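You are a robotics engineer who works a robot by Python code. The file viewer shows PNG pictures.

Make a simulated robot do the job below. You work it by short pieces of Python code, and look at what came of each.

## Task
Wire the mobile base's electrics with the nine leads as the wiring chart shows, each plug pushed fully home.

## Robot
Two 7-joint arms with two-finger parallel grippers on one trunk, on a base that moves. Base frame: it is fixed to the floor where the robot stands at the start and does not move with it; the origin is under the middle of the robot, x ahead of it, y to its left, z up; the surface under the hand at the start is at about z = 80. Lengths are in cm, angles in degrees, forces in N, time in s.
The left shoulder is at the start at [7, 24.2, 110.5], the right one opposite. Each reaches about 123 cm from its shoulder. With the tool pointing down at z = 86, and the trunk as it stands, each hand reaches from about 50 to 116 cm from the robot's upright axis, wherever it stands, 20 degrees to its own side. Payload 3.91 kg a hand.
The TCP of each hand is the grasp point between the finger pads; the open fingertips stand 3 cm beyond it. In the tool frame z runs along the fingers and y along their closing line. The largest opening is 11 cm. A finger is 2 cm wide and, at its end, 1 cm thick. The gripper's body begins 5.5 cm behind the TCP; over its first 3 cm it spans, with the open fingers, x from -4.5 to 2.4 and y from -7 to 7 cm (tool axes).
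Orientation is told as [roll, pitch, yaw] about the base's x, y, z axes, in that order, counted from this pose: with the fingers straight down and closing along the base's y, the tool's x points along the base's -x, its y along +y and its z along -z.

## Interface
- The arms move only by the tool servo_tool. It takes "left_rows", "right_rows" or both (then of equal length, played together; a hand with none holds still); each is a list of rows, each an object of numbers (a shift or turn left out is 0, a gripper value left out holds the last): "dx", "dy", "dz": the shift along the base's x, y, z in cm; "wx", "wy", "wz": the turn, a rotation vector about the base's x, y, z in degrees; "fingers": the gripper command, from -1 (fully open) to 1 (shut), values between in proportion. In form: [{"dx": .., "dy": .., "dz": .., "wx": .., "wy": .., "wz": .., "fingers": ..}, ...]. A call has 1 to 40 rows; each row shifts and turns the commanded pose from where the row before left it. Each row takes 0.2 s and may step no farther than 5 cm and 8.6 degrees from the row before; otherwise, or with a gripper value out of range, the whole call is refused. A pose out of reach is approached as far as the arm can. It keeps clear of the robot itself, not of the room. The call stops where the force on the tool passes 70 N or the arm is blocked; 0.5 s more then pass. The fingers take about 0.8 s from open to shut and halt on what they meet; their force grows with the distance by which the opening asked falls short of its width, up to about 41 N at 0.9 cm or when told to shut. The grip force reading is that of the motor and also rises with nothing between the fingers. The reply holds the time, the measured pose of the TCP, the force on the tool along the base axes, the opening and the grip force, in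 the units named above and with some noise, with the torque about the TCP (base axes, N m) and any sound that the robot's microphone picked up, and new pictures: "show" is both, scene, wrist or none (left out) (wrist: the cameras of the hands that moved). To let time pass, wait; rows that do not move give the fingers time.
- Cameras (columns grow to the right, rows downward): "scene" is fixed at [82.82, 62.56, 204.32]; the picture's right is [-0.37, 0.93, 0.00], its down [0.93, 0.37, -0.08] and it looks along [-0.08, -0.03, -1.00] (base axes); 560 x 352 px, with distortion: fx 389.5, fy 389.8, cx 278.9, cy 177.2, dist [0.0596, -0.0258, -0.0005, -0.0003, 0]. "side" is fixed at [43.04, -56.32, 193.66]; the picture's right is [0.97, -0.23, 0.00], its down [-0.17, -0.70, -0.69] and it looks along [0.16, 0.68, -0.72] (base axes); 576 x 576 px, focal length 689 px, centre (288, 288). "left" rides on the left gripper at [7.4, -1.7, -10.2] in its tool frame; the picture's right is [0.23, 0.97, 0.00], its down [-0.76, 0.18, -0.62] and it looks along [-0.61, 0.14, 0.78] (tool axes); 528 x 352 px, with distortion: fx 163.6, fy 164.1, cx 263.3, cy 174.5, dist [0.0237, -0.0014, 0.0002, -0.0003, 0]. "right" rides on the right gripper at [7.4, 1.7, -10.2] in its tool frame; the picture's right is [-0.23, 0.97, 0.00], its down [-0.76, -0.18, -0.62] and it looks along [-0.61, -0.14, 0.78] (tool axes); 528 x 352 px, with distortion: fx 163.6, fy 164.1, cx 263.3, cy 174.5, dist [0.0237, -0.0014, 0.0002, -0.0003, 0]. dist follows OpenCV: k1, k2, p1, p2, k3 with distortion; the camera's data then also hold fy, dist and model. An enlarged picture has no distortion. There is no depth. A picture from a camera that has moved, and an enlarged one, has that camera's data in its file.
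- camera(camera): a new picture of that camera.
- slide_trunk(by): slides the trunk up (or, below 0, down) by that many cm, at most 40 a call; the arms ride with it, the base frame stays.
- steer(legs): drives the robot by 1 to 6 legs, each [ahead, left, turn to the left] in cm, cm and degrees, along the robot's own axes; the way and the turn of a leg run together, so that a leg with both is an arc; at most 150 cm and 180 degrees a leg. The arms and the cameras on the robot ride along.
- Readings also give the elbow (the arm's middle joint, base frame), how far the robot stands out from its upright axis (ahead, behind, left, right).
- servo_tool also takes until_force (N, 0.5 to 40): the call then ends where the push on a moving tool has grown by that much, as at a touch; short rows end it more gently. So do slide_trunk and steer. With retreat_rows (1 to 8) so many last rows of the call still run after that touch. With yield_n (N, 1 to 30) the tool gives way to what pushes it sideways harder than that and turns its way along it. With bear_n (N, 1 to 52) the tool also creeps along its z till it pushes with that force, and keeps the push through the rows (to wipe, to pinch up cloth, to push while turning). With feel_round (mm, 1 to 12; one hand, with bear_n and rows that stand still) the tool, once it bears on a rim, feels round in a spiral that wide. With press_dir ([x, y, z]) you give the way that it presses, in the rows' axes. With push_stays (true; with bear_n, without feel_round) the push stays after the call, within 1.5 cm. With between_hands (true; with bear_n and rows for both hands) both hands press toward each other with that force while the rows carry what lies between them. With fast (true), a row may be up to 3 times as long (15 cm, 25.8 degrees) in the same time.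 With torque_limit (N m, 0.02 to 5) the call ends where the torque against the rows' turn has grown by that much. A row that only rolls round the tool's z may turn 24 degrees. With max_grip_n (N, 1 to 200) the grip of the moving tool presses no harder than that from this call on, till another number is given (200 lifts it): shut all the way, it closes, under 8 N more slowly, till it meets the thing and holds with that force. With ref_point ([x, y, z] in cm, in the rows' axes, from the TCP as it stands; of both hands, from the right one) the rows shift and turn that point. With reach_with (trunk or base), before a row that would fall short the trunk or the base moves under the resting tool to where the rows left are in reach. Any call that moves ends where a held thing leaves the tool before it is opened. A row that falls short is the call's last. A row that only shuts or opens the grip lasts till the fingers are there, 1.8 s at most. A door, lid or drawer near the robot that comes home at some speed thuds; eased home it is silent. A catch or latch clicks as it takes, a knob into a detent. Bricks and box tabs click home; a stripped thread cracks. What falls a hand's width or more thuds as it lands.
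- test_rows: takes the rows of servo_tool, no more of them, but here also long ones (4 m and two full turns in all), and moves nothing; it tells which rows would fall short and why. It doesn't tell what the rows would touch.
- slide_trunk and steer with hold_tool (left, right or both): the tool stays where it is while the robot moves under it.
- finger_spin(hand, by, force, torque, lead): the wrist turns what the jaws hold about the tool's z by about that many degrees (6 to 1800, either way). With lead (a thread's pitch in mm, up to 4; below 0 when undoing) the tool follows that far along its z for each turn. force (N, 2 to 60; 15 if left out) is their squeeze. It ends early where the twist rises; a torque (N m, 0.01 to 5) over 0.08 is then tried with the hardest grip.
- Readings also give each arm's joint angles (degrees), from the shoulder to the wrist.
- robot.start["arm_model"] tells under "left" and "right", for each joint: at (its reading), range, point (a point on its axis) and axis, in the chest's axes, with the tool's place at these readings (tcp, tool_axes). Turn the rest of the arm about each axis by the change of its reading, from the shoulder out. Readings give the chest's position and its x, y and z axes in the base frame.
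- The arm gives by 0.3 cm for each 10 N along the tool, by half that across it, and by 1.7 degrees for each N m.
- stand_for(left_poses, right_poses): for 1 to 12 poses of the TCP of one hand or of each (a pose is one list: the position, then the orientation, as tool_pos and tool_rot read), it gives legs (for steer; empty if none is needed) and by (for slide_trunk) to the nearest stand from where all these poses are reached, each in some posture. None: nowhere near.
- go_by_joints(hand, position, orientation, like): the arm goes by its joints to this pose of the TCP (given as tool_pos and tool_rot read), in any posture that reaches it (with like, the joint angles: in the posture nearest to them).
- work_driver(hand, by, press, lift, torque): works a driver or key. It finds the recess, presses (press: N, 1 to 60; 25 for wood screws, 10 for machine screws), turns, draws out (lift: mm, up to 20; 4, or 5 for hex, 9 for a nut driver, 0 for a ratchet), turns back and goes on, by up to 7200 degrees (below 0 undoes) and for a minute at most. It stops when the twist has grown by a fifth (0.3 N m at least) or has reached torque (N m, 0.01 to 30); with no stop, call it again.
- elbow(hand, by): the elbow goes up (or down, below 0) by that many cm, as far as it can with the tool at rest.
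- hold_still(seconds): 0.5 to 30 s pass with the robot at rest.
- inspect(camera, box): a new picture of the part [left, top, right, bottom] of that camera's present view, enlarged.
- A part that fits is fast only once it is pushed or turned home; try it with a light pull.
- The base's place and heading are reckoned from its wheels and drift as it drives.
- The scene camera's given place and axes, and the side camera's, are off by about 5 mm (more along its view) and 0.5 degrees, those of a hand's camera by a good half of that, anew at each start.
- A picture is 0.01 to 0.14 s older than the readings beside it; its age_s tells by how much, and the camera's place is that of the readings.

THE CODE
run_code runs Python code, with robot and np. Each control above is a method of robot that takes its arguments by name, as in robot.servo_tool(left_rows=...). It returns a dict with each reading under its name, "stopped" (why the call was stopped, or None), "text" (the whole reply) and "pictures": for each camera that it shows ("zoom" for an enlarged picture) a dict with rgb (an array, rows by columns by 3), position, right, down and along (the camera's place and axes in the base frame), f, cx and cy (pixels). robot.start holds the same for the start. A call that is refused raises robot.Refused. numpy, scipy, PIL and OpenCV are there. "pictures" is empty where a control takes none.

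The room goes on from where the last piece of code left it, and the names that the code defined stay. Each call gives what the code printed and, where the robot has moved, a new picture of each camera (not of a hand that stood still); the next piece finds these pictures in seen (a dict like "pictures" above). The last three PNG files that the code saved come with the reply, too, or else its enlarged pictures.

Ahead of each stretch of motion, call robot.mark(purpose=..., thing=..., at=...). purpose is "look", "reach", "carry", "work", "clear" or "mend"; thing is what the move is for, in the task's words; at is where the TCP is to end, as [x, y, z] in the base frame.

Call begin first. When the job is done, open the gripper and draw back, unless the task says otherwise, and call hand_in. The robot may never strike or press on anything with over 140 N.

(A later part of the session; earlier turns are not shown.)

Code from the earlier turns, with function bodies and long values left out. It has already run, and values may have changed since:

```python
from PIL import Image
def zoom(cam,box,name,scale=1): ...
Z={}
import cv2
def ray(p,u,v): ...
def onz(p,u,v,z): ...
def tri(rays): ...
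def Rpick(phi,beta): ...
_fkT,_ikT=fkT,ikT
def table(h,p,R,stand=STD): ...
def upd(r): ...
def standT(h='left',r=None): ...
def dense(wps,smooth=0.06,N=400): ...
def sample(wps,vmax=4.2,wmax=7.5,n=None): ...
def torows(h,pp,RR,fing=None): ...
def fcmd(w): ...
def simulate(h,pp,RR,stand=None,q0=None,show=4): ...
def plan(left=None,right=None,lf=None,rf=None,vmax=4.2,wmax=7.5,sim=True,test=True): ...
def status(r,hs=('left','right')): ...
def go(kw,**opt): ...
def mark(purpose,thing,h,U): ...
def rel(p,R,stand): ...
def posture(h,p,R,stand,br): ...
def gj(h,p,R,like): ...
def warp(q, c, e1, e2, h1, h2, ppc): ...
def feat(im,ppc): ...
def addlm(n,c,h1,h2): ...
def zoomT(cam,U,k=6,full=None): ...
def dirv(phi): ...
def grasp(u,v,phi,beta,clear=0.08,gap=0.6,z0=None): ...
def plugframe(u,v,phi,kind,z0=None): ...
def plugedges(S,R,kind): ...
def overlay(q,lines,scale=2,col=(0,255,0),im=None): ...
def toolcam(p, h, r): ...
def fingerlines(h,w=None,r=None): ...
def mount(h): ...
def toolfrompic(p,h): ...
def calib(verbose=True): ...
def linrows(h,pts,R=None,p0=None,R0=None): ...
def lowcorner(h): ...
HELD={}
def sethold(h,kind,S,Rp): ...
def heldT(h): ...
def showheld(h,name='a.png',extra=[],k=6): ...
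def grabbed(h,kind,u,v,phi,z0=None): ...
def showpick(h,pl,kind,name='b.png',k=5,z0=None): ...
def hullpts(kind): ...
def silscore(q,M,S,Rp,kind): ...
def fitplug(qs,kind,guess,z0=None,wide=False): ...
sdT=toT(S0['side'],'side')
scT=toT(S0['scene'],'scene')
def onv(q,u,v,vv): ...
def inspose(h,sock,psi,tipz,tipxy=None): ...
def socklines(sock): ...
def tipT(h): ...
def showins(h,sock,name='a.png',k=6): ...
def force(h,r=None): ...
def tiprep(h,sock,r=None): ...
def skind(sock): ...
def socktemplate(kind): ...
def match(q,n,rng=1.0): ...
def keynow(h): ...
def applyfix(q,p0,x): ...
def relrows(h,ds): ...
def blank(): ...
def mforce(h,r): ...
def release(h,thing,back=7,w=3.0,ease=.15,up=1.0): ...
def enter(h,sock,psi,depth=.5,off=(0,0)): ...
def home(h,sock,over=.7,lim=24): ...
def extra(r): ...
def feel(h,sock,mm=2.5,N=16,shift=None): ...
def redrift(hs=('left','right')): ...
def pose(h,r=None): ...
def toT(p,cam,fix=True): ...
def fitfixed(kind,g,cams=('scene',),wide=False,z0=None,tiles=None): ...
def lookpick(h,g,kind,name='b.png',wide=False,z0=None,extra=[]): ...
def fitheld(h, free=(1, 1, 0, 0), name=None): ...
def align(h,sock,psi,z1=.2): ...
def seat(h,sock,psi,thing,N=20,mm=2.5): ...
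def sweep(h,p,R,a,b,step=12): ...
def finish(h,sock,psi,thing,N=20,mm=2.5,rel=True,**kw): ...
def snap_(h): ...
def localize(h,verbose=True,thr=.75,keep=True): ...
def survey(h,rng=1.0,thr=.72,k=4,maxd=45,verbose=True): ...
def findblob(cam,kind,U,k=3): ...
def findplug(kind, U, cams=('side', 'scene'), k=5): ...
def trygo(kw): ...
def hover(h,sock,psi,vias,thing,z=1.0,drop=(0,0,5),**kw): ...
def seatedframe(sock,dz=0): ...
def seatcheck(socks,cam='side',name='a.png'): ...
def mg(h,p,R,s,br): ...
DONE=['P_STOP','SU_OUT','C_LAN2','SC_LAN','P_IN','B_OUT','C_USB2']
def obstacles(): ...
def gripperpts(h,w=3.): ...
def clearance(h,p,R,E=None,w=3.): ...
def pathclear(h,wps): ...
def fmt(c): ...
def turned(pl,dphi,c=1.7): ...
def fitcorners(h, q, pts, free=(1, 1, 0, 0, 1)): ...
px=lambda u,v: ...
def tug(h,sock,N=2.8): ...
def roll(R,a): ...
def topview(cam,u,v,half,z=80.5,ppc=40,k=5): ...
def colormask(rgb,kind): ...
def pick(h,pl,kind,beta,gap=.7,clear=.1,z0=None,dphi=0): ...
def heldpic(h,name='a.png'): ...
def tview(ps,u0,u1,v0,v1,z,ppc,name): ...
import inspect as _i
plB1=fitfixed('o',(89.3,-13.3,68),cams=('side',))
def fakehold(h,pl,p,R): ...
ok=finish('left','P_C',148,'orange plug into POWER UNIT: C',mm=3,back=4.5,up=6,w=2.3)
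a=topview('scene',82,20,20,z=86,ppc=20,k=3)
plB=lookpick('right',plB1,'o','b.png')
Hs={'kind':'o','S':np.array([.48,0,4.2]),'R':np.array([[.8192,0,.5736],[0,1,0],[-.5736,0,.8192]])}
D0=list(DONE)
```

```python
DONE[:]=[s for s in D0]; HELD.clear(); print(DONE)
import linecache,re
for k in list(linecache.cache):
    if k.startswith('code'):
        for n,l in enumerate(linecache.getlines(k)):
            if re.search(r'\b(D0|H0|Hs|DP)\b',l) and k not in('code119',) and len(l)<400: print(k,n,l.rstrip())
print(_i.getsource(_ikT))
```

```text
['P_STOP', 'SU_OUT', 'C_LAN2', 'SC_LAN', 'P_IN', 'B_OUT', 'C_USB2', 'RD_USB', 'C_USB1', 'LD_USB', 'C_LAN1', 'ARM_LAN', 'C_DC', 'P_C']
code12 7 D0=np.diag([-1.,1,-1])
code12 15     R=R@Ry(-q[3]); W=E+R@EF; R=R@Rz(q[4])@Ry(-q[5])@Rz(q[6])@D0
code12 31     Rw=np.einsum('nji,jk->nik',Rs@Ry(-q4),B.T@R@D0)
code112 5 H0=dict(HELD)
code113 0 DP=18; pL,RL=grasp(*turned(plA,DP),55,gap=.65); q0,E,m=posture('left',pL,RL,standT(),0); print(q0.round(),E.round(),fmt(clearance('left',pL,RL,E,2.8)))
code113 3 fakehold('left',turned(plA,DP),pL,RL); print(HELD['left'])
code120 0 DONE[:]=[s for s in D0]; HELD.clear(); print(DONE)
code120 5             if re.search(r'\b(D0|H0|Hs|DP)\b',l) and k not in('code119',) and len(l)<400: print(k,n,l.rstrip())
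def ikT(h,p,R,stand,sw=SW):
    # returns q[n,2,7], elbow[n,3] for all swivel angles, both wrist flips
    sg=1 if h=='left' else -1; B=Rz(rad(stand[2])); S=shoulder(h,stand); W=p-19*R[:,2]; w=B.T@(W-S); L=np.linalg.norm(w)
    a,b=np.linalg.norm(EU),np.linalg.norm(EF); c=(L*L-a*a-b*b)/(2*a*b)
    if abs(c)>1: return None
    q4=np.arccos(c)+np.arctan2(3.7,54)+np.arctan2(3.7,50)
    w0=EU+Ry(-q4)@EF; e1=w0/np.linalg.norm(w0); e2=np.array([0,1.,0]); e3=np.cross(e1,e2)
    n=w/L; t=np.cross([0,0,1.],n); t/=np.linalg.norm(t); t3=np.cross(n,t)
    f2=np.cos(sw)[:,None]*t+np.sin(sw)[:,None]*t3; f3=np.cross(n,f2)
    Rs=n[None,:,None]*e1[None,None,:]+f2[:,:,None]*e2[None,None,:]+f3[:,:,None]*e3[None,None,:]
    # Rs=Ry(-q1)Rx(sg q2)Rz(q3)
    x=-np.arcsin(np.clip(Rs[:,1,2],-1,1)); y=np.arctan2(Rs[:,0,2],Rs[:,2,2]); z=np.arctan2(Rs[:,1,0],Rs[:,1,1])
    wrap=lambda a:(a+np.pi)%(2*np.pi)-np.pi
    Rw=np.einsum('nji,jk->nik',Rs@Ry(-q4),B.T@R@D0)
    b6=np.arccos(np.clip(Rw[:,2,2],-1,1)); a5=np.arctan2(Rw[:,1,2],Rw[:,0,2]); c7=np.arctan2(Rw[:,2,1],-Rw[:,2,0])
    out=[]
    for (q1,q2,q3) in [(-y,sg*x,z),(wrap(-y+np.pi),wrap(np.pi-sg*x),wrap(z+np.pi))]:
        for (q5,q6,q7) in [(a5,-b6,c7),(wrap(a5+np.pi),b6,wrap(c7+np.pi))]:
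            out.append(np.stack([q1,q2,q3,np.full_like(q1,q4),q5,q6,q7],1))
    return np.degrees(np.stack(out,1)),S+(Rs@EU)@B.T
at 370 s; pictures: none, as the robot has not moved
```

```python
D0=np.diag([-1.,1,-1]); DONE_=list(DONE)
try:
  for sock,extra in (('RD_DC',['P_B']),('LD_DC',['P_A','P_B','RD_DC'])):
    DONE[:]=DONE_+extra
    for h_,br,ps in (('left',0,(0,20,40,60,75,90,110,130)),('right',1,(180,210,240,270,300))):
        HELD[h_]=dict(Hs)
        for psi in ps:
            p,R=inspose(h_,sock,psi,-1); print(sock,h_,psi,table(h_,p,R,standT()).split('|')[1+br],'\n      ',fmt(clearance(h_,p,R,None,2.4)))
        HELD.pop(h_)
  HELD['right']=dict(Hs)
  for s in ('P_A','P_B'):
    DONE[:]=DONE_+(['P_B'] if s=='P_A' else [])
    for psi in (175,190,205):
      p,R=inspose('right',s,psi,-1); print(s,psi,table('right',p,R,standT()).split('|')[2],'\n      ',fmt(clearance('right',p,R,None,2.4)))
finally:
  HELD.clear(); DONE[:]=DONE_; blank()
```

```text
RD_DC left 0  m 32 sw  92 [56..128 n19] [  68   36 -105  112   97  -79 -106]  
       finger-RD_USB 1.5, cam-C_USB1 2.6, finger-RD 3.2, cam-C_USB2 3.8
RD_DC left 20  m 29 sw  76 [56..128 n19] [ 49  41 -83 114  90 -84 -91]  
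       cam-C_DC 2.0, finger-RD_USB 2.3, finger-RD 3.1, cam-C_USB1 3.7
RD_DC left 40  m 26 sw  59 [36..128 n24] [ 28  41 -59 118  80 -88 -78]  
       cam-P_C 2.8, finger-RD 3.1, finger-RD_USB 3.3, cam-C_DC 3.5
RD_DC left 60  m 22 sw  44 [20..124 n27] [ 10  35 -38 122  68 -92 -66]  
       finger-RD 3.1, body-C_USB1 3.7, finger-RD_USB 4.3, finger-C 4.4
RD_DC left 75  m 18 sw  32 [12..124 n29] [  0  27 -26 125  58 -94 -60]  
       cam-LD_USB 2.9, finger-RD 3.1, body-C_DC 4.6, finger-C 4.7
RD_DC left 90  m 15 sw  16 [4..119 n30] [ -9  15 -16 128  45 -98 -57]  
       cam-LD_USB 2.9, finger-RD 3.1, finger-RD_USB 5.2, finger-C 5.2
RD_DC left 110  m 11 sw   4 [4..119 n30] [-16   6 -11 132  32 -93 -49]  
       finger-RD 3.1, finger-RD_USB 4.8, body-LD_USB 5.3, cam-LD_USB 5.6
RD_DC left 130  m  8 sw   0 [0..119 n31] [-20   5 -14 135  19 -85 -32]  
       finger-RD 3.1, finger-RD_USB 3.8, body-LD_USB 4.3, finger-LD 5.7
RD_DC right 180  m 13 sw-108 [-128..0 n15] [  83    6 -133  127 -150   88  -40] 
       finger-RD_USB 1.5, finger-RD 3.1, finger-plate 6.4, body-RD_USB 6.4
RD_DC right 210  m -1 sw-124 [] [  91    5 -143  131 -165   69  -52] 
       finger-RD_USB 0.4, finger-RD 3.1, body-RD_USB 5.0, finger-plate 6.4
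RD_DC right 240  m  7 sw -56 [-84..-44 n10] [  30   37  -77  130 -156   66 -155] 
       finger-RD_USB 0.2, finger-RD 3.1, body-RD_USB 4.0, finger-plate 6.4
RD_DC right 270  m 19 sw -36 [-119..-4 n21] [  12   28  -49  125 -134   78  150] 
       finger-RD_USB 0.8, finger-RD 3.1, body-RD_USB 3.8, finger-C 5.2
RD_DC right 300  m 26 sw-100 [-128..-8 n28] [  76   32 -117  118  -95   37  140] 
       finger-RD_USB 0.2, finger-RD 3.1, body-C_USB2 3.7, body-RD_USB 3.9
LD_DC left 0  m 28 sw  96 [68..124 n15] [  65   54 -101  115   94  -85 -119]  
       finger-LD_USB 1.5, cam-P_B 2.5, finger-LD 3.2, cam-P_A 3.8
LD_DC left 20  m 28 sw  88 [59..124 n17] [  48   58  -81  116   93  -84 -106]  
       cam-P_A 2.0, finger-LD_USB 2.4, cam-P_STOP 3.1, finger-LD 3.1
LD_DC left 40  m 26 sw  72 [48..124 n20] [ 19  56 -46 118  86 -89 -93]  
       cam-P_STOP 2.0, finger-LD 3.1, cam-P_IN 3.3, finger-LD_USB 3.3
LD_DC left 60  m 23 sw  59 [36..124 n23] [  1  49 -23 121  79 -90 -80]  
       finger-LD 3.1, body-P_B 3.7, finger-LD_USB 4.3, finger-P 4.4
LD_DC left 75  m 20 sw  48 [28..119 n24] [ -9  39 -10 124  71 -93 -72]  
       cam-SU_OUT 2.5, finger-LD 3.1, cam-button 3.8, body-P_A 4.4
LD_DC left 90  m 17 sw  36 [20..119 n26] [-15  27   0 127  62 -96 -66]  
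       cam-SU_OUT 2.4, finger-LD 3.1, cam-button 3.8, body-button 5.1
LD_DC left 110  m 13 sw  16 [12..119 n28] [ -18    9   11  131   46 -100  -62]  
       finger-LD 3.1, body-button 4.6, finger-LD_USB 4.8, cam-button 5.4
LD_DC left 130  m  9 sw  12 [12..119 n28] [-22   4  11 135  37 -91 -49]  
       finger-LD 3.1, finger-LD_USB 3.8, body-button 4.4, finger-button 5.6
LD_DC right 180  m 17 sw -92 [-119..-16 n14] [  72   -5 -120  112 -146   94  -51] 
       finger-LD_USB 1.5, finger-LD 3.1, finger-plate 6.4, body-LD_USB 6.4
LD_DC right 210  m 13 sw-116 [-132..-84 n13] [  88   -9 -133  117 -151   69  -57] 
       finger-LD_USB 0.4, finger-LD 3.1, body-LD_USB 5.0, finger-plate 6.4
LD_DC right 240  m  7 sw -84 [-116..-56 n16] [  66   13 -112  118 -156   60 -115] 
       finger-LD_USB 0.2, finger-LD 3.1, body-LD_USB 4.0, finger-plate 6.4
LD_DC right 270  m 26 sw-100 [-124..-8 n16] [  78   12 -121  114 -138   35 -144] 
       finger-LD_USB 0.8, cam-RD_DC 2.8, finger-LD 3.1, body-LD_USB 3.8
LD_DC right 300  m 31 sw -56 [-136..-56 n21] [  43   17  -80  107 -113   69  141] 
       finger-LD_USB 0.2, finger-LD 3.1, body-P_C 3.6, body-LD_USB 4.0
P_A 175  m 17 sw -84 [-119..-68 n14] [  67   -5 -108   96 -147   92  -65] 
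       finger-P_STOP 1.4, finger-P_B 1.7, finger-P 3.1, cam-button 4.1
P_A 190  m 18 sw -96 [-128..-72 n15] [  75   -5 -116   99 -145   79  -69] 
       finger-P_B 1.3, finger-P_STOP 1.9, finger-P 3.1, body-button 5.3
P_A 205  m 18 sw-104 [-132..-68 n17] [  81   -4 -121  102 -146   67  -75] 
       finger-P_B 0.7, finger-P_STOP 2.6, finger-P 3.1, body-P_C 4.4
P_B 175  m 20 sw -92 [-128..-68 n16] [  73   -2 -114  101 -143   89  -59] 
       finger-P_C 1.7, finger-P 3.1, body-LD_USB 5.3, cam-button 5.8
P_B 190  m 19 sw-104 [-136..-72 n17] [  81   -3 -122  104 -143   76  -63] 
       finger-P_C 1.3, finger-P 3.1, cam-LD_USB 5.2, body-P_C 5.8
P_B 205  m 17 sw-116 [-140..-72 n18] [  88   -5 -129  106 -145   62  -66] 
       finger-P_C 0.7, finger-P 3.1, cam-LD_USB 3.2, body-P_C 5.2
at 370 s; pictures: z.png
```

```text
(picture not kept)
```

```python
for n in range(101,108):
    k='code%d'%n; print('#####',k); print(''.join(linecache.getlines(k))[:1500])
blank()
```

```text
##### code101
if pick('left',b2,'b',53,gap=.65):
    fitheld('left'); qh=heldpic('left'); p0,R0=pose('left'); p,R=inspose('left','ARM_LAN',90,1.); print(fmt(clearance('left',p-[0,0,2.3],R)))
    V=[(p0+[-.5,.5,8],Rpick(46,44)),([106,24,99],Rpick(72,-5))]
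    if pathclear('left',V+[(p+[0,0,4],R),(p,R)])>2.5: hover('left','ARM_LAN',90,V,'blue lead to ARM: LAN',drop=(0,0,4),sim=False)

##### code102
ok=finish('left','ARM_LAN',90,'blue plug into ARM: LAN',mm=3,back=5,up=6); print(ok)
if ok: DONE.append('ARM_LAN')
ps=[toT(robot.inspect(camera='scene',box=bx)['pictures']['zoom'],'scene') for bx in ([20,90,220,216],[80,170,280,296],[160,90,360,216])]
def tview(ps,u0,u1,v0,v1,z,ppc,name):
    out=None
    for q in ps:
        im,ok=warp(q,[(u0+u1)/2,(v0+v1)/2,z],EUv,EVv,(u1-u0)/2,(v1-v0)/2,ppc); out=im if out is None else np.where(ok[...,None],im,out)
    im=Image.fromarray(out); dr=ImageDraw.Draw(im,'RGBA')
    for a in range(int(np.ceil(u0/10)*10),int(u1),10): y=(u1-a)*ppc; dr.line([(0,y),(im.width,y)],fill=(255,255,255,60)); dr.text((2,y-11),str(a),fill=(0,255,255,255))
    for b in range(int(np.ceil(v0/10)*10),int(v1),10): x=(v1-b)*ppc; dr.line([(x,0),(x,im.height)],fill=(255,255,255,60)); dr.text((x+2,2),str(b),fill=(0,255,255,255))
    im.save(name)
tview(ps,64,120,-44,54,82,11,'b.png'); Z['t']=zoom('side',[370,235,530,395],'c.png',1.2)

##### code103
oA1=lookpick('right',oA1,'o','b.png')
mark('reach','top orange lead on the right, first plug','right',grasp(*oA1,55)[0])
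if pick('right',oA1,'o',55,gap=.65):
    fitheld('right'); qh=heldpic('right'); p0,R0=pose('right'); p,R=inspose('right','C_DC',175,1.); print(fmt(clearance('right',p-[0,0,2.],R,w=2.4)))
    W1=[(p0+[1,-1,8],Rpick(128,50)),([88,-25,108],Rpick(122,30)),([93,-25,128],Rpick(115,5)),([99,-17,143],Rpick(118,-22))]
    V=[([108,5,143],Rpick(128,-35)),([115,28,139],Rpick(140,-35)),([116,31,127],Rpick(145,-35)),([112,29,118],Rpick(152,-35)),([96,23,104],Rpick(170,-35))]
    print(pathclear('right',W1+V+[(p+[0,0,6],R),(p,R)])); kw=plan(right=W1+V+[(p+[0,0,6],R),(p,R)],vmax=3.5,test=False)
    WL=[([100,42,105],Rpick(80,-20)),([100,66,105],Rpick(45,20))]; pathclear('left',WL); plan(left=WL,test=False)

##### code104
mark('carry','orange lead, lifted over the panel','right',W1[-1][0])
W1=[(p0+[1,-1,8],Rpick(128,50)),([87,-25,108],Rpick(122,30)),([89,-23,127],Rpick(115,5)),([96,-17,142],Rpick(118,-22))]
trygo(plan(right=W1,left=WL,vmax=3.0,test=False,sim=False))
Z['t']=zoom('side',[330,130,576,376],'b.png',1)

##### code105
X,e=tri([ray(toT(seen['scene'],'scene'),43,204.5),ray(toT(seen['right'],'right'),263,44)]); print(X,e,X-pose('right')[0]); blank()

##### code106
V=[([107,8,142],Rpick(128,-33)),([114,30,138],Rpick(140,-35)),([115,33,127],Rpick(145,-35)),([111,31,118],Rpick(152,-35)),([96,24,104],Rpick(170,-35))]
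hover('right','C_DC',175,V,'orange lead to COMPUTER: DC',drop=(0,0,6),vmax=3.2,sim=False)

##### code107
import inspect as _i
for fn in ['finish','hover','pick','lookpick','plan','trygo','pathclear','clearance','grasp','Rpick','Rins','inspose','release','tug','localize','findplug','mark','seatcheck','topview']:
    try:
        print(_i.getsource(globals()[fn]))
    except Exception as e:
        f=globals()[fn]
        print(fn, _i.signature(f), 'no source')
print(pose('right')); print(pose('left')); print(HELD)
at 370 s; pictures: z.png
```

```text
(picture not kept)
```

```python
mark('reach','orange lead for POWER UNIT: B, first plug','right',grasp(*plB,55)[0])
if pick('right',plB,'o',55,gap=.65):
    fitheld('right'); qh=heldpic('right'); p0,R0=pose('right'); p,R=inspose('right','P_B',180,1.); print(fmt(clearance('right',p-[0,0,2.],R,w=2.4)))
    W1=[(p0+[0,-1,8],Rpick(75,50)),([86,-25,108],Rpick(88,30)),([89,-23,127],Rpick(103,5)),([96,-17,142],Rpick(118,-22))]
    V=[([106,5,142],Rpick(128,-33)),([113,24,138],Rpick(140,-35)),([114,27,127],Rpick(145,-35)),([110,29,118],Rpick(153,-35)),([96,32,104],Rpick(173,-35))]
    print(pathclear('right',W1+V+[(p+[0,0,6],R),(p,R)])); kw=plan(right=W1+V+[(p+[0,0,6],R),(p,R)],vmax=3.5,test=False)
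    WL=[([92,42,106],Rpick(110,-20)),([100,66,105],Rpick(45,20))]; pathclear('left',WL); plan(left=WL,test=False)
```

```text
pre [0.22 0.02 0.46] [-0.2  0.5 -0.1] plug moved [0.19 0.02] 0.0
right p [ 88.05 -16.97  82.6 ] F [0.6 0.  0.1] w 0.95 gf 40.7 q [ 50  65 -94 110 -56  14 -76] elb [ 56. -65. 121.]
   right joints allow a turn about the tool's z of : [350.0, -110.0]
err [-0.08 -0.09 -0.04] corner [ 88.65 -15.17  80.07]
held fit [ 0.168 -0.004  0.     0.   ]
finger-P_C 1.6, finger-P 3.4, body-LD_USB 5.8, finger-P_STOP 6.0
path clearance 2.9 finger-P_C at row 44/44
2.8795138664892748
  right 0 [ 51  64 -95 109 -54  14 -78] elb [ 57 -64 121] m34 
  right 4 [  68   70 -103  118  -74   25  -53] elb [ 56 -67 129] m25 
  right 8 [ 72  77 -90 125 -79  53 -48] elb [ 51 -69 133] m19 
  right 12 [ 84  72 -83 127 -80  80 -43] elb [ 56 -68 136] m16 
  right 16 [ 98  61 -83 123 -81 102 -45] elb [ 65 -63 143] m13 
  right 20 [ 128   45 -111  116  -82   99  -55] elb [ 69 -53 162] m16 
  right 24 [ 129   28 -116  107  -83   94  -55] elb [ 75 -40 168] m21 
  right 28 [ 126   14 -114   94  -85   93  -59] elb [ 80 -27 168] m21 
  right 32 [ 120    2 -112   80  -89   91  -66] elb [ 84 -16 164] m23 
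  right 36 [ 113   -3 -115   78  -95   84  -66] elb [ 86 -11 157] m19 
  right 40 [ 105   -3 -116   87 -106   79  -63] elb [ 88 -11 151] m19 
  right 44 [  98   -3 -116   97 -119   77  -61] elb [ 90 -11 144] m20 
  right 48 [  89   -3 -116  107 -131   83  -58] elb [ 90 -11 135] m19 
  right 52 [  78   -3 -116  104 -141   84  -60] elb [ 88 -12 125] m20 
rows 52
path clearance 11.0 finger-P_C at row 1/18
  left 0 [ 27  69 -59 138  32 -54  41] elb [ 48  80 119] m6 
  left 4 [ 38  71 -54 129  69 -61   0] elb [ 50  81 123] m14 
  left 8 [ 50  71 -59 115  86 -78 -41] elb [ 53  81 126] m28 
  left 12 [ 54  70 -60 107  77 -88 -72] elb [ 54  81 127] m26 
  left 16 [ 54  74 -63 106  63 -82 -98] elb [ 52  82 129] m33 
  left 18 [  50   75  -59  106   59  -80 -103] elb [ 50  82 128] m35 
rows 18
at 374 s; pictures: scene, right, side, a.png
```

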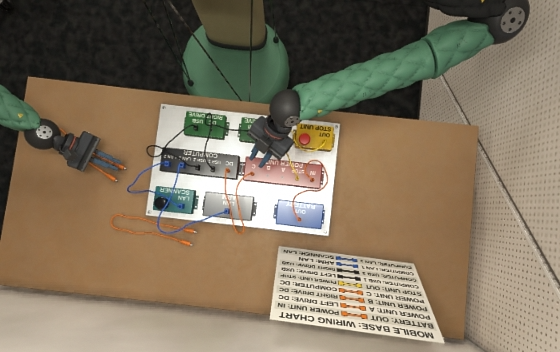

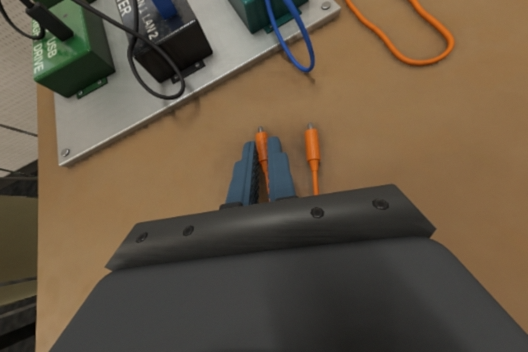

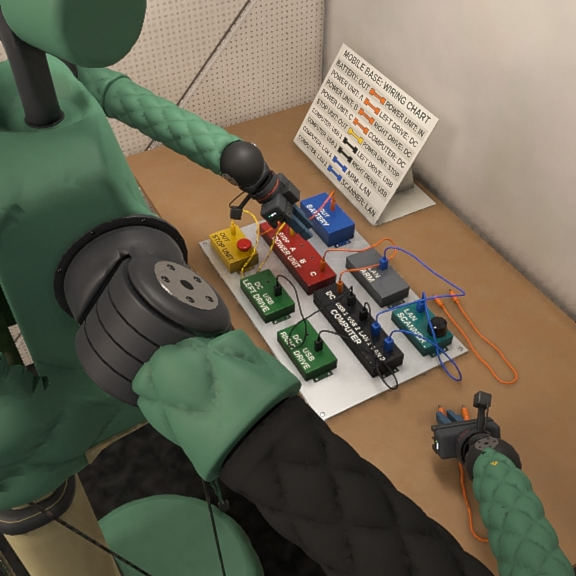

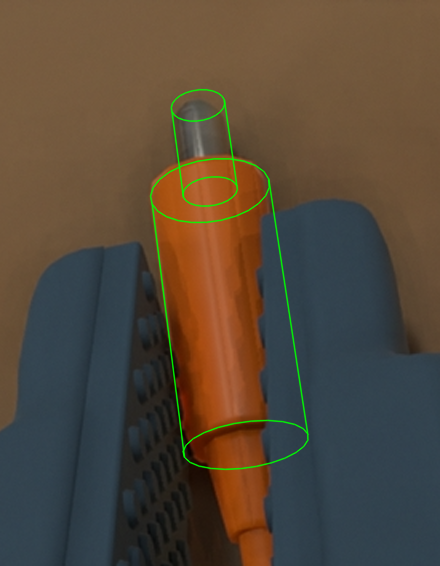

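```python
mark('carry','orange lead for POWER UNIT: B, lifted over the panel','right',np.array(W1[-1][0],float))
trygo(plan(right=W1,left=WL,vmax=3.0,test=False,sim=False))
Z['t']=zoom('side',[330,130,576,376],'b.png',1)
```

```text
rows 24
left p [100.01  65.97 105.13] F [0.2 0.3 0.2] w 2.3 gf 0.1 q [  55   77  -66  108   60  -78 -101] elb [ 50.  83. 130.]
right p [ 96.02 -16.94 142.07] F [ 0.4  0.4 -0.4] w 0.94 gf 40.8 q [ 124   49 -104  118  -83  103  -53] elb [ 69. -55. 158.]
   left joints allow a turn about the tool's z of : [70.0, -280.0]
   right joints allow a turn about the tool's z of : [230.0, -110.0]
at 380 s; pictures: scene, right, left, side, b.png
```

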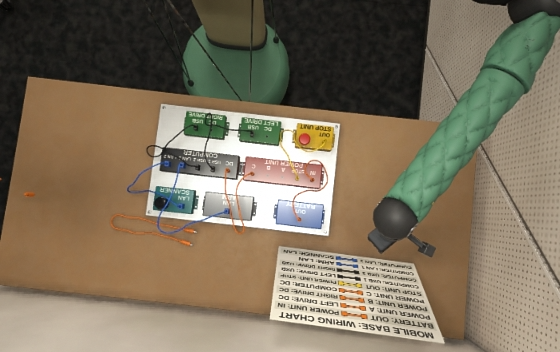

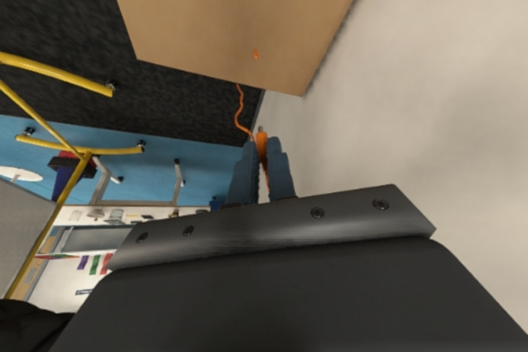

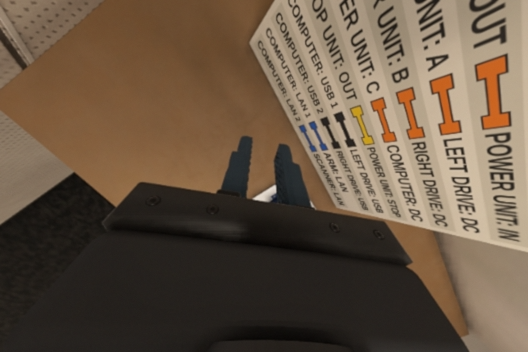

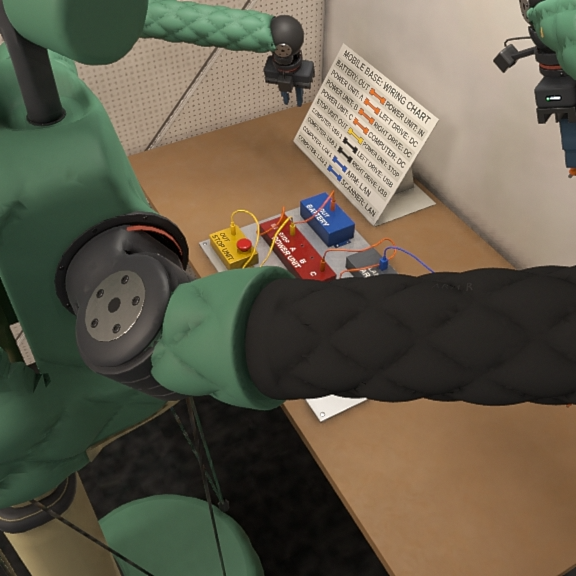

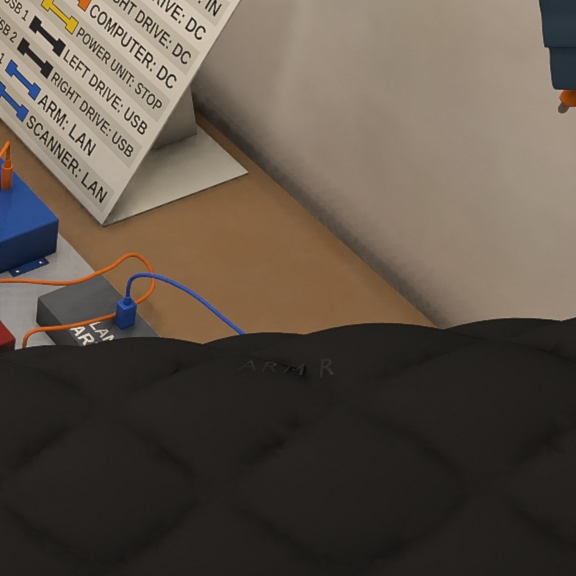

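```python
X,e=tri([ray(toT(seen['scene'],'scene'),29,194.5),ray(toT(seen['right'],'right'),256,54)]); print(X,e,X-pose('right')[0])
Z['t']=zoom('right',[200,20,320,160],'a.png',1); Z['t']=zoom('scene',[0,165,70,225],'b.png',1)
```

```text
[ 99.69150185 -24.85784871 105.75592788] [0.11472053388328902, 0.11472053388328485] [  3.67288776  -7.91311188 -36.31086284]
at 384 s; pictures: a.png, b.png
```

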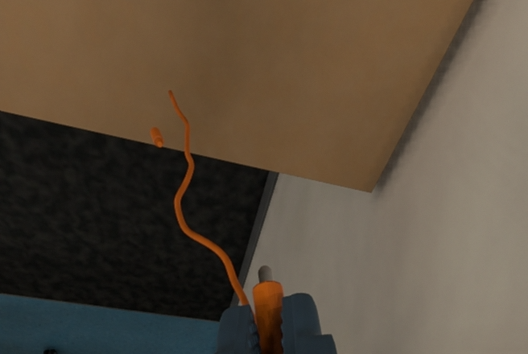

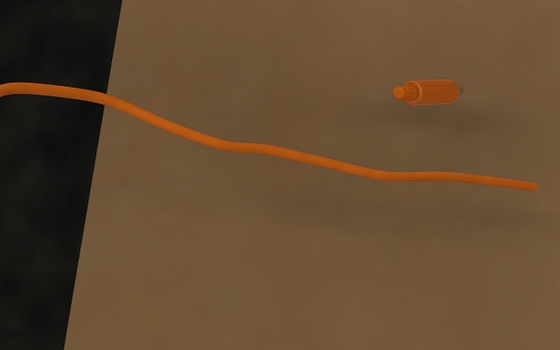

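```python
import time
tiles=[]
for k in range(4):
    r=robot.inspect(camera='scene',box=[0,160,80,230]); q=r['pictures']['zoom']; tiles.append(cv2.resize(q['rgb'],None,fx=.7,fy=.7)); print(r.get('clock'),q.get('age_s'))
    time.sleep(.3)
Image.fromarray(np.vstack([np.hstack(tiles[:2]),np.hstack(tiles[2:])])).save('a.png')
r=robot.camera(camera='right'); Image.fromarray(r['pictures']['right']['rgb']).save('b.png')
r=robot.camera(camera='scene'); Image.fromarray(r['pictures']['scene']['rgb']).save('c.png'); print(r['text'][:300])
```

```text
None 0.094
None 0.114
None 0.11
None 0.106
taken
at 389 s; pictures: a.png, b.png, c.png
```

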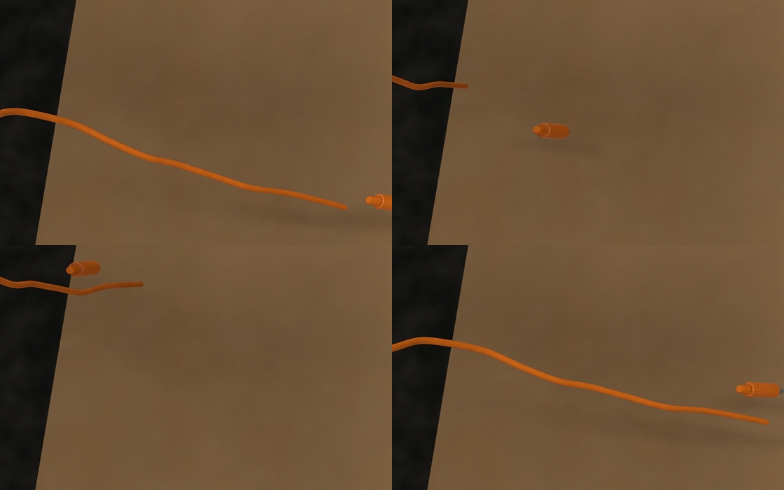

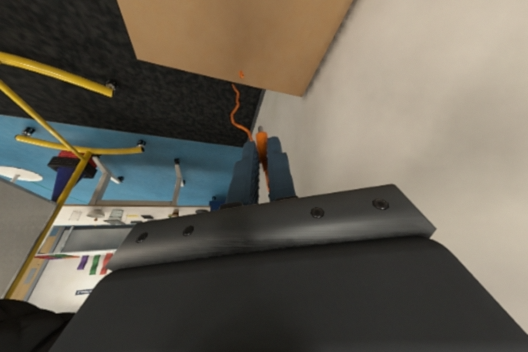

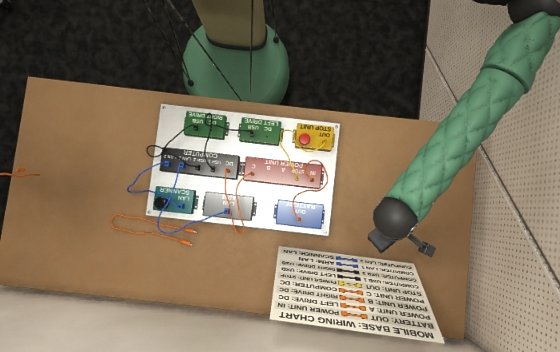

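```python
def plen(cam,px): P=np.array([onz(cam,x,y,80.2) for x,y in px]); return np.linalg.norm(np.diff(P,axis=0),axis=1).sum()
print('oB',plen(sdT,[(442,406),(452,440),(461,470),(466,500),(470,528),(477,540),(490,540),(496,530),(492,505),(485,480),(474,450),(468,425),(464,406)]))
print('oF',plen(scT,[(199,231),(160,227),(140,220),(125,213),(115,214),(112,222),(118,231),(140,233),(160,237),(195,244)]))
def swing(n=14,box=[0,140,120,240]):
    out=[]
    for k in range(n):
        t0=time.time(); r=robot.camera(camera='right'); q=r['pictures']['right']; M=colormask(q['rgb'],'o')[:100,200:330]>.3
        ys,xs=np.nonzero(M); out.append((round(t0%100,2),int(xs[ys.argmin()]+200),int(ys.min())) if len(ys) else None)
    return out
print(swing()); blank()
```

```text
oB 56.77476375192745
oF 57.90401817115031
[(63.15, 269, 0), (69.56, 279, 0), (70.6, 282, 0), (71.61, 265, 62), (72.67, 264, 19), (73.51, 251, 57), (74.32, 242, 78), (75.24, 235, 79), (76.17, 234, 63), (77.1, 252, 27), (77.91, 264, 3), (78.71, 275, 0), (79.8, 278, 6), (80.74, 269, 40)]
at 394 s; pictures: z.png
```

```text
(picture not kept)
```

```python
r=robot.hold_still(seconds=20); upd(r)
def swing(n=12):
    out=[]
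    for k in range(n):
        q=toT(robot.camera(camera='right')['pictures']['right'],'right'); M=colormask(q['rgb'],'o')[:100,180:350]>.3
        ys,xs=np.nonzero(M)
        if len(ys): out.append(onz(q,float(xs[ys.argmin()]+180),float(ys.min()),96)[:2].round(0).tolist())
    return out
print(swing()); blank()
```

```text
[[100.0, -20.0], [102.0, -36.0], [101.0, -43.0], [100.0, -39.0], [99.0, -19.0], [100.0, -18.0], [101.0, -20.0], [102.0, -18.0], [103.0, -35.0], [101.0, -28.0], [102.0, -38.0], [101.0, -42.0]]
at 420 s; pictures: scene, side, z.png
```

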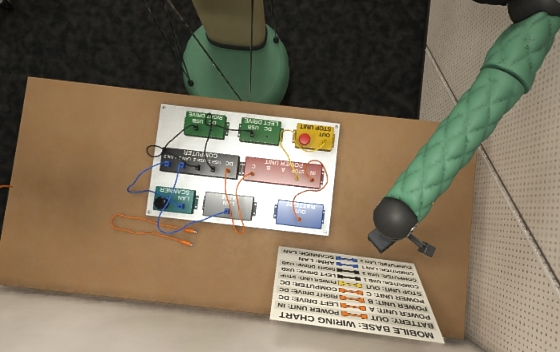

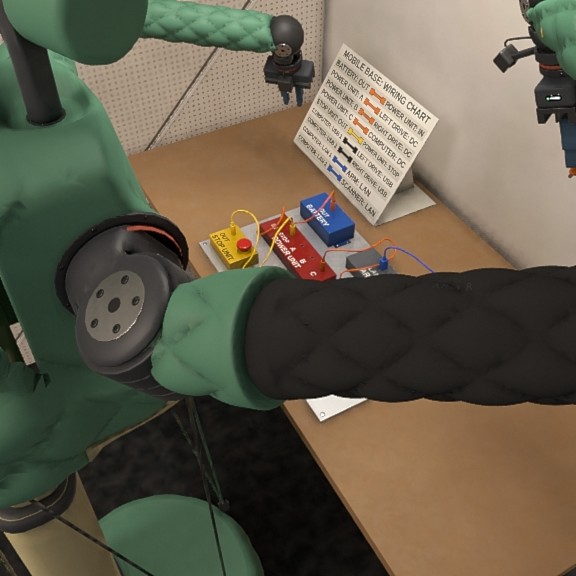

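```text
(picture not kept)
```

```python
V1=[([105,-2,142],Rpick(124,-28)),([113,16,139],Rpick(132,-35)),([114.5,21,126],Rpick(136,-35))]
mark('carry','orange lead for POWER UNIT: B, loose end laid at the back','right',np.array(V1[-1][0],float))
trygo(plan(right=V1,vmax=2.6,test=False,sim=False))
Z['t']=zoom('side',[380,170,560,350],'b.png',1); Z['t']=zoom('scene',[120,220,280,330],'a.png',1.2)
```

```text
rows 23
right p [114.48  20.97 126.02] F [ 0.1 -0.  -0.8] w 0.94 gf 40.6 q [ 108    4 -109   84 -100   92  -58] elb [ 88. -18. 154.]
   right joints allow a turn about the tool's z of : [240.0, -110.0]
at 426 s; pictures: scene, right, side, b.png, a.png
```

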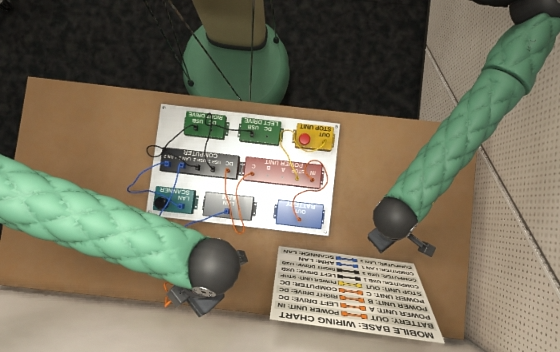

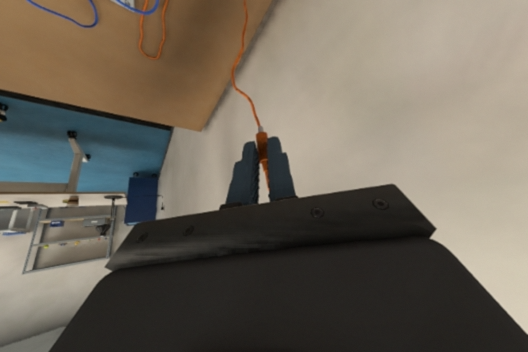

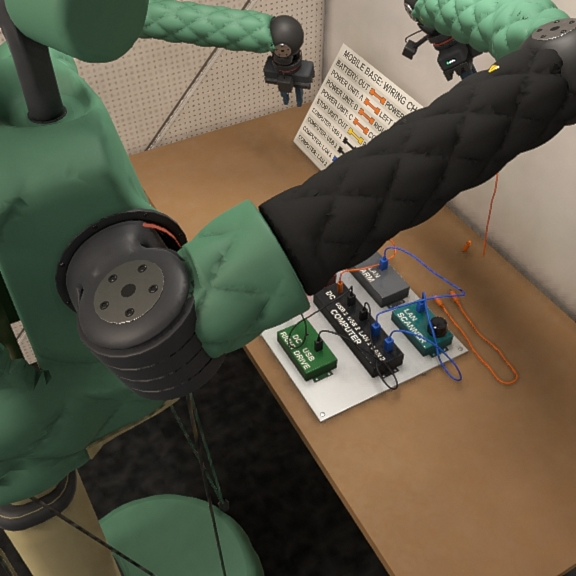

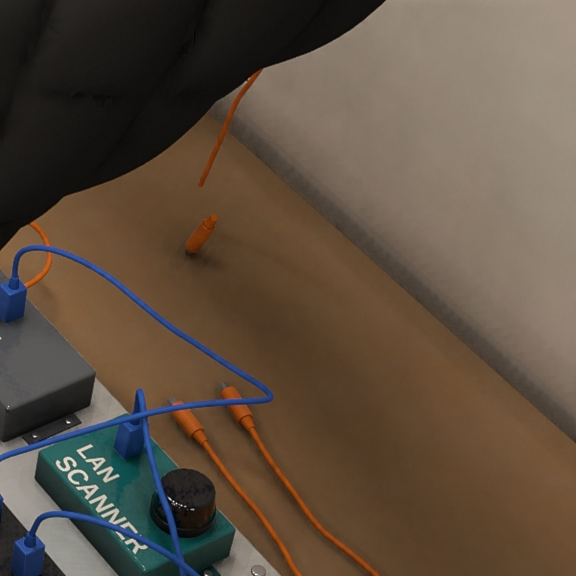

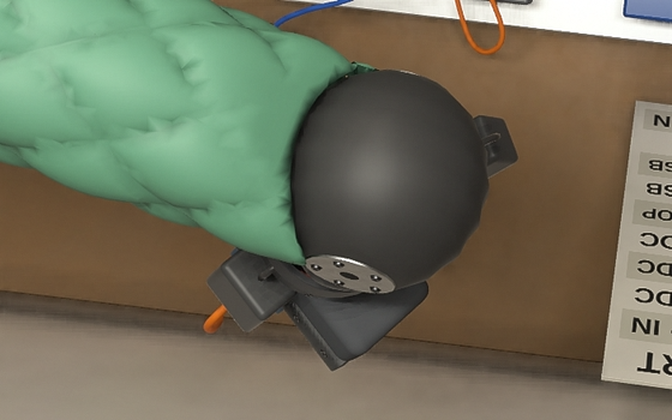

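```python
tiles=[]
for k in range(8):
    q=robot.inspect(camera='side',box=[400,170,560,330])['pictures']['zoom']; tiles.append(cv2.resize(q['rgb'],(330,330),interpolation=cv2.INTER_AREA))
Image.fromarray(np.vstack([np.hstack(tiles[:4]),np.hstack(tiles[4:])])).save('a.png')
print(onz(sdT,380+192/3.2,170+255/3.2,80), onz(sdT,466,250,80), onz(sdT,486,256,85))
```

```text
[117.45332961  23.68619991  80.        ] [122.86854542  20.57271505  80.        ] [121.34863688  12.98259571  85.        ]
at 430 s; pictures: a.png
```

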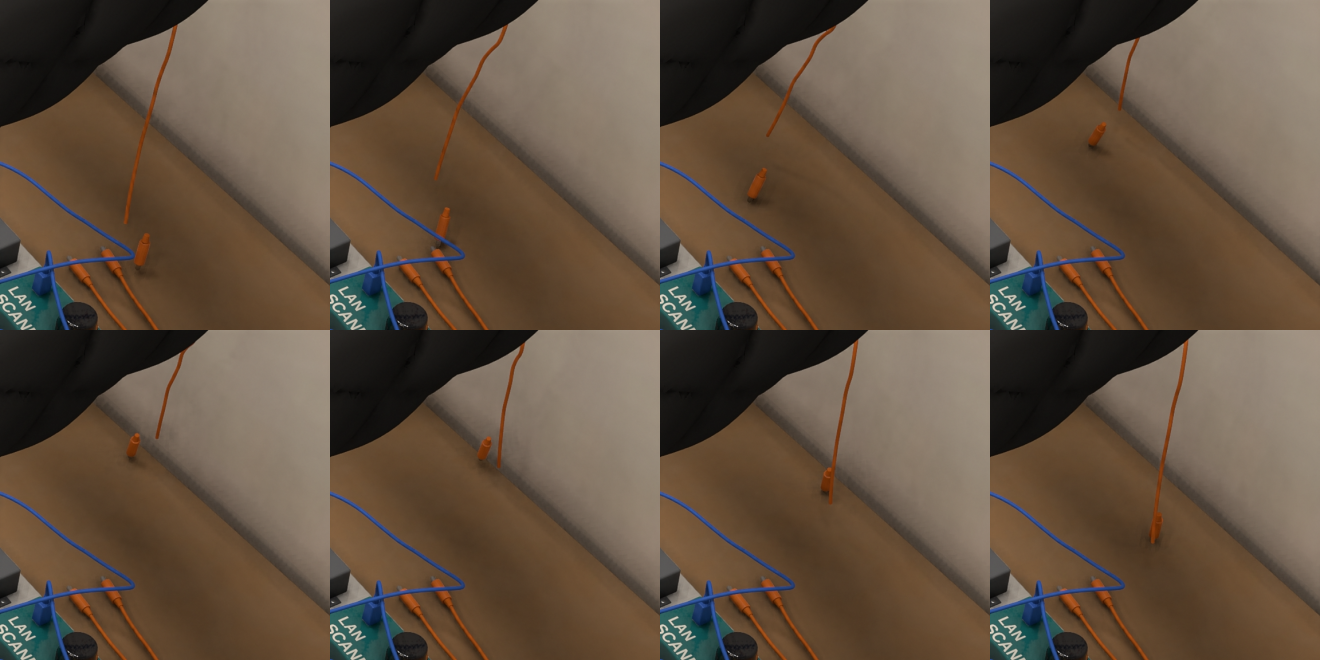

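```python
V2=[([114,28,121.5],Rpick(142,-35))]
mark('carry','orange lead for POWER UNIT: B, loose end laid at the back','right',np.array(V2[-1][0],float))
trygo(plan(right=V2,vmax=.6,test=False,sim=False))
tiles=[]
for k in range(4):
    q=robot.inspect(camera='side',box=[400,170,560,330])['pictures']['zoom']; tiles.append(cv2.resize(q['rgb'],(330,330),interpolation=cv2.INTER_AREA))
Image.fromarray(np.hstack(tiles)).save('a.png')
```

```text
rows 17
right p [114.02  28.01 121.41] F [-0.4 -0.1  0.7] w 0.94 gf 41.0 q [ 105   -2 -110   79 -103   89  -62] elb [ 89. -12. 151.]
   right joints allow a turn about the tool's z of : [250.0, -110.0]
at 435 s; pictures: scene, right, side, a.png
```

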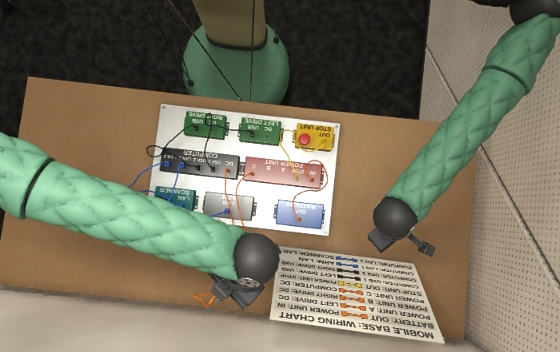

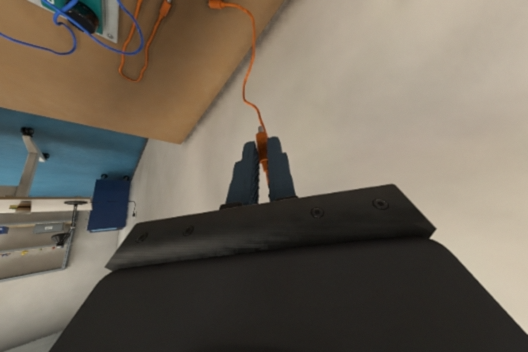

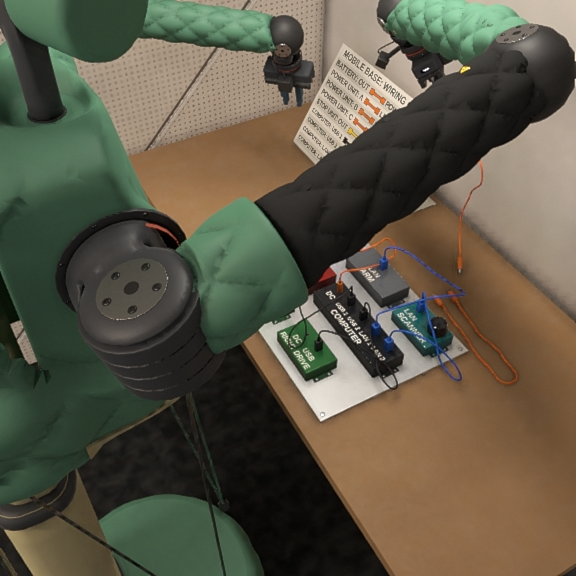

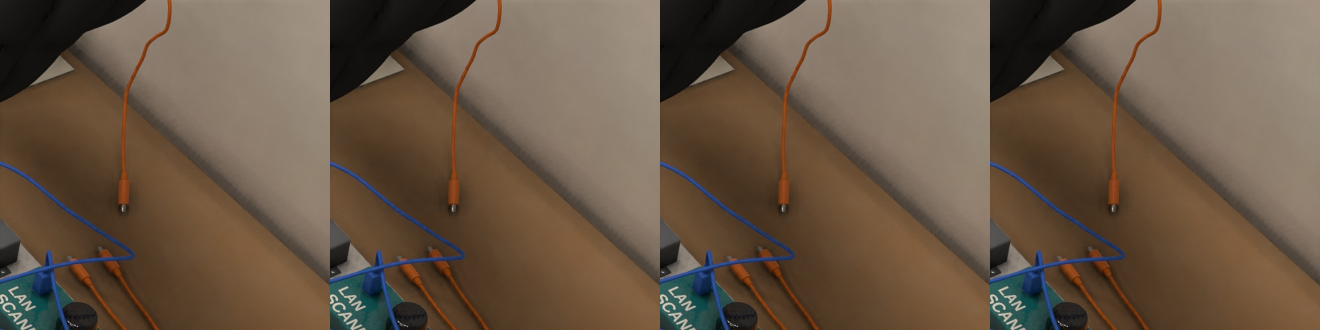

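```python
sd_=toT(seen['side'],'side'); rt_=toT(seen['right'],'right'); sc_=toT(seen['scene'],'scene')
print('tip',onz(sdT,400+123/330*160,170+211/330*160,80.3))
print('rear',tri([ray(sd_,460,254),ray(rt_,228,4)]))
print('apex',tri([ray(sc_,194,296),ray(rt_,262,120)]))
Z['t']=zoom('right',[180,0,320,140],'a.png',1); Z['t']=zoom('side',[430,140,530,290],'b.png',1)
```

```text
tip [116.46497888  15.050031    80.3       ]
rear (array([119.23206675,  18.72524495,  81.88794368]), [0.0687079509389606, 0.06870795093892253])
apex (array([119.78696724,  20.98730458, 110.7525725 ]), [1.486145551394568, 1.4861455513945745])
at 435 s; pictures: a.png, b.png
```

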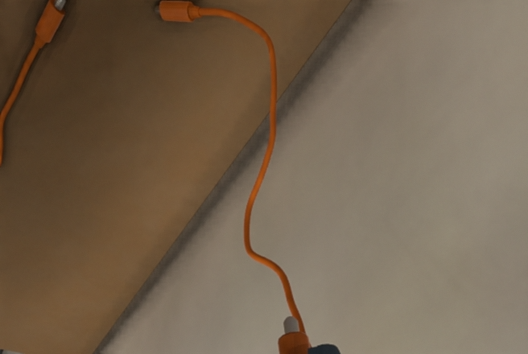

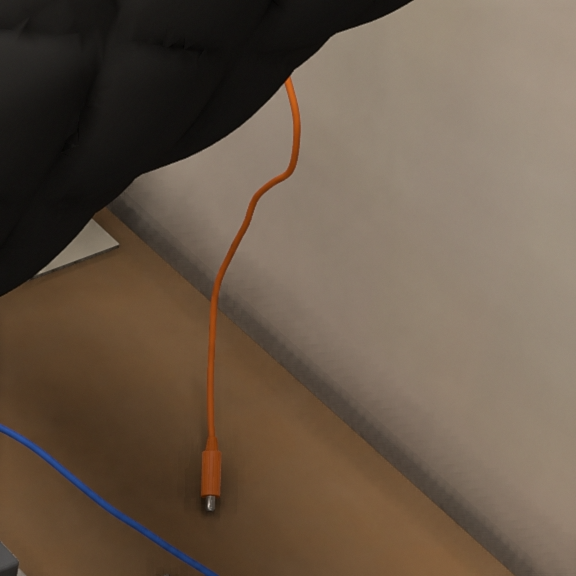

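```python
V=[([112,35,122],Rpick(147,-35)),([104,36,121],Rpick(156,-35)),([96,34,112],Rpick(168,-35)),([89,32.5,101],Rpick(177,-35))]
p,R=inspose('right','P_B',178,1.); pathclear('right',V+[(p+[0,0,5],R),(p,R)])
hover('right','P_B',178,V,'orange plug into POWER UNIT: B',drop=(0,0,5),vmax=2.4,sim=False)
a=topview('scene',108,24,17,ppc=20,k=3); Image.fromarray(a).save('a.png')
```

```text
path clearance 3.0 finger-P_C at row 15/15
rows 25
right p [84.59 32.32 90.43] F [0.4 0.1 0.1] w 0.94 gf 40.4 q [  89   -9 -125  106 -133   78  -47] elb [ 89.  -6. 135.]
   right joints allow a turn about the tool's z of : [250.0, -130.0]
loc right [-0.01 -0.31 -0.17  0.02 -0.04  0.18] ARM_LAN.t:0.3 B_OUT.t:0.3 C_DC.t:0.3 C_USB1.t:0.3 C_USB2.t:0.1 P_A.t:0.4 P_B.t:0.5 P_C.t:0.7 P_IN.t:0.1 P_STOP.t:0.3 SC_LAN.t:0.4 P_A:1.6 P_B:1.6
tip-sock [-0.09 -0.24  1.05] seat gap 2.05 F [0.4 0.1 0.1] w 0.94
at 440 s; pictures: scene, right, side, c.png, a.png
```

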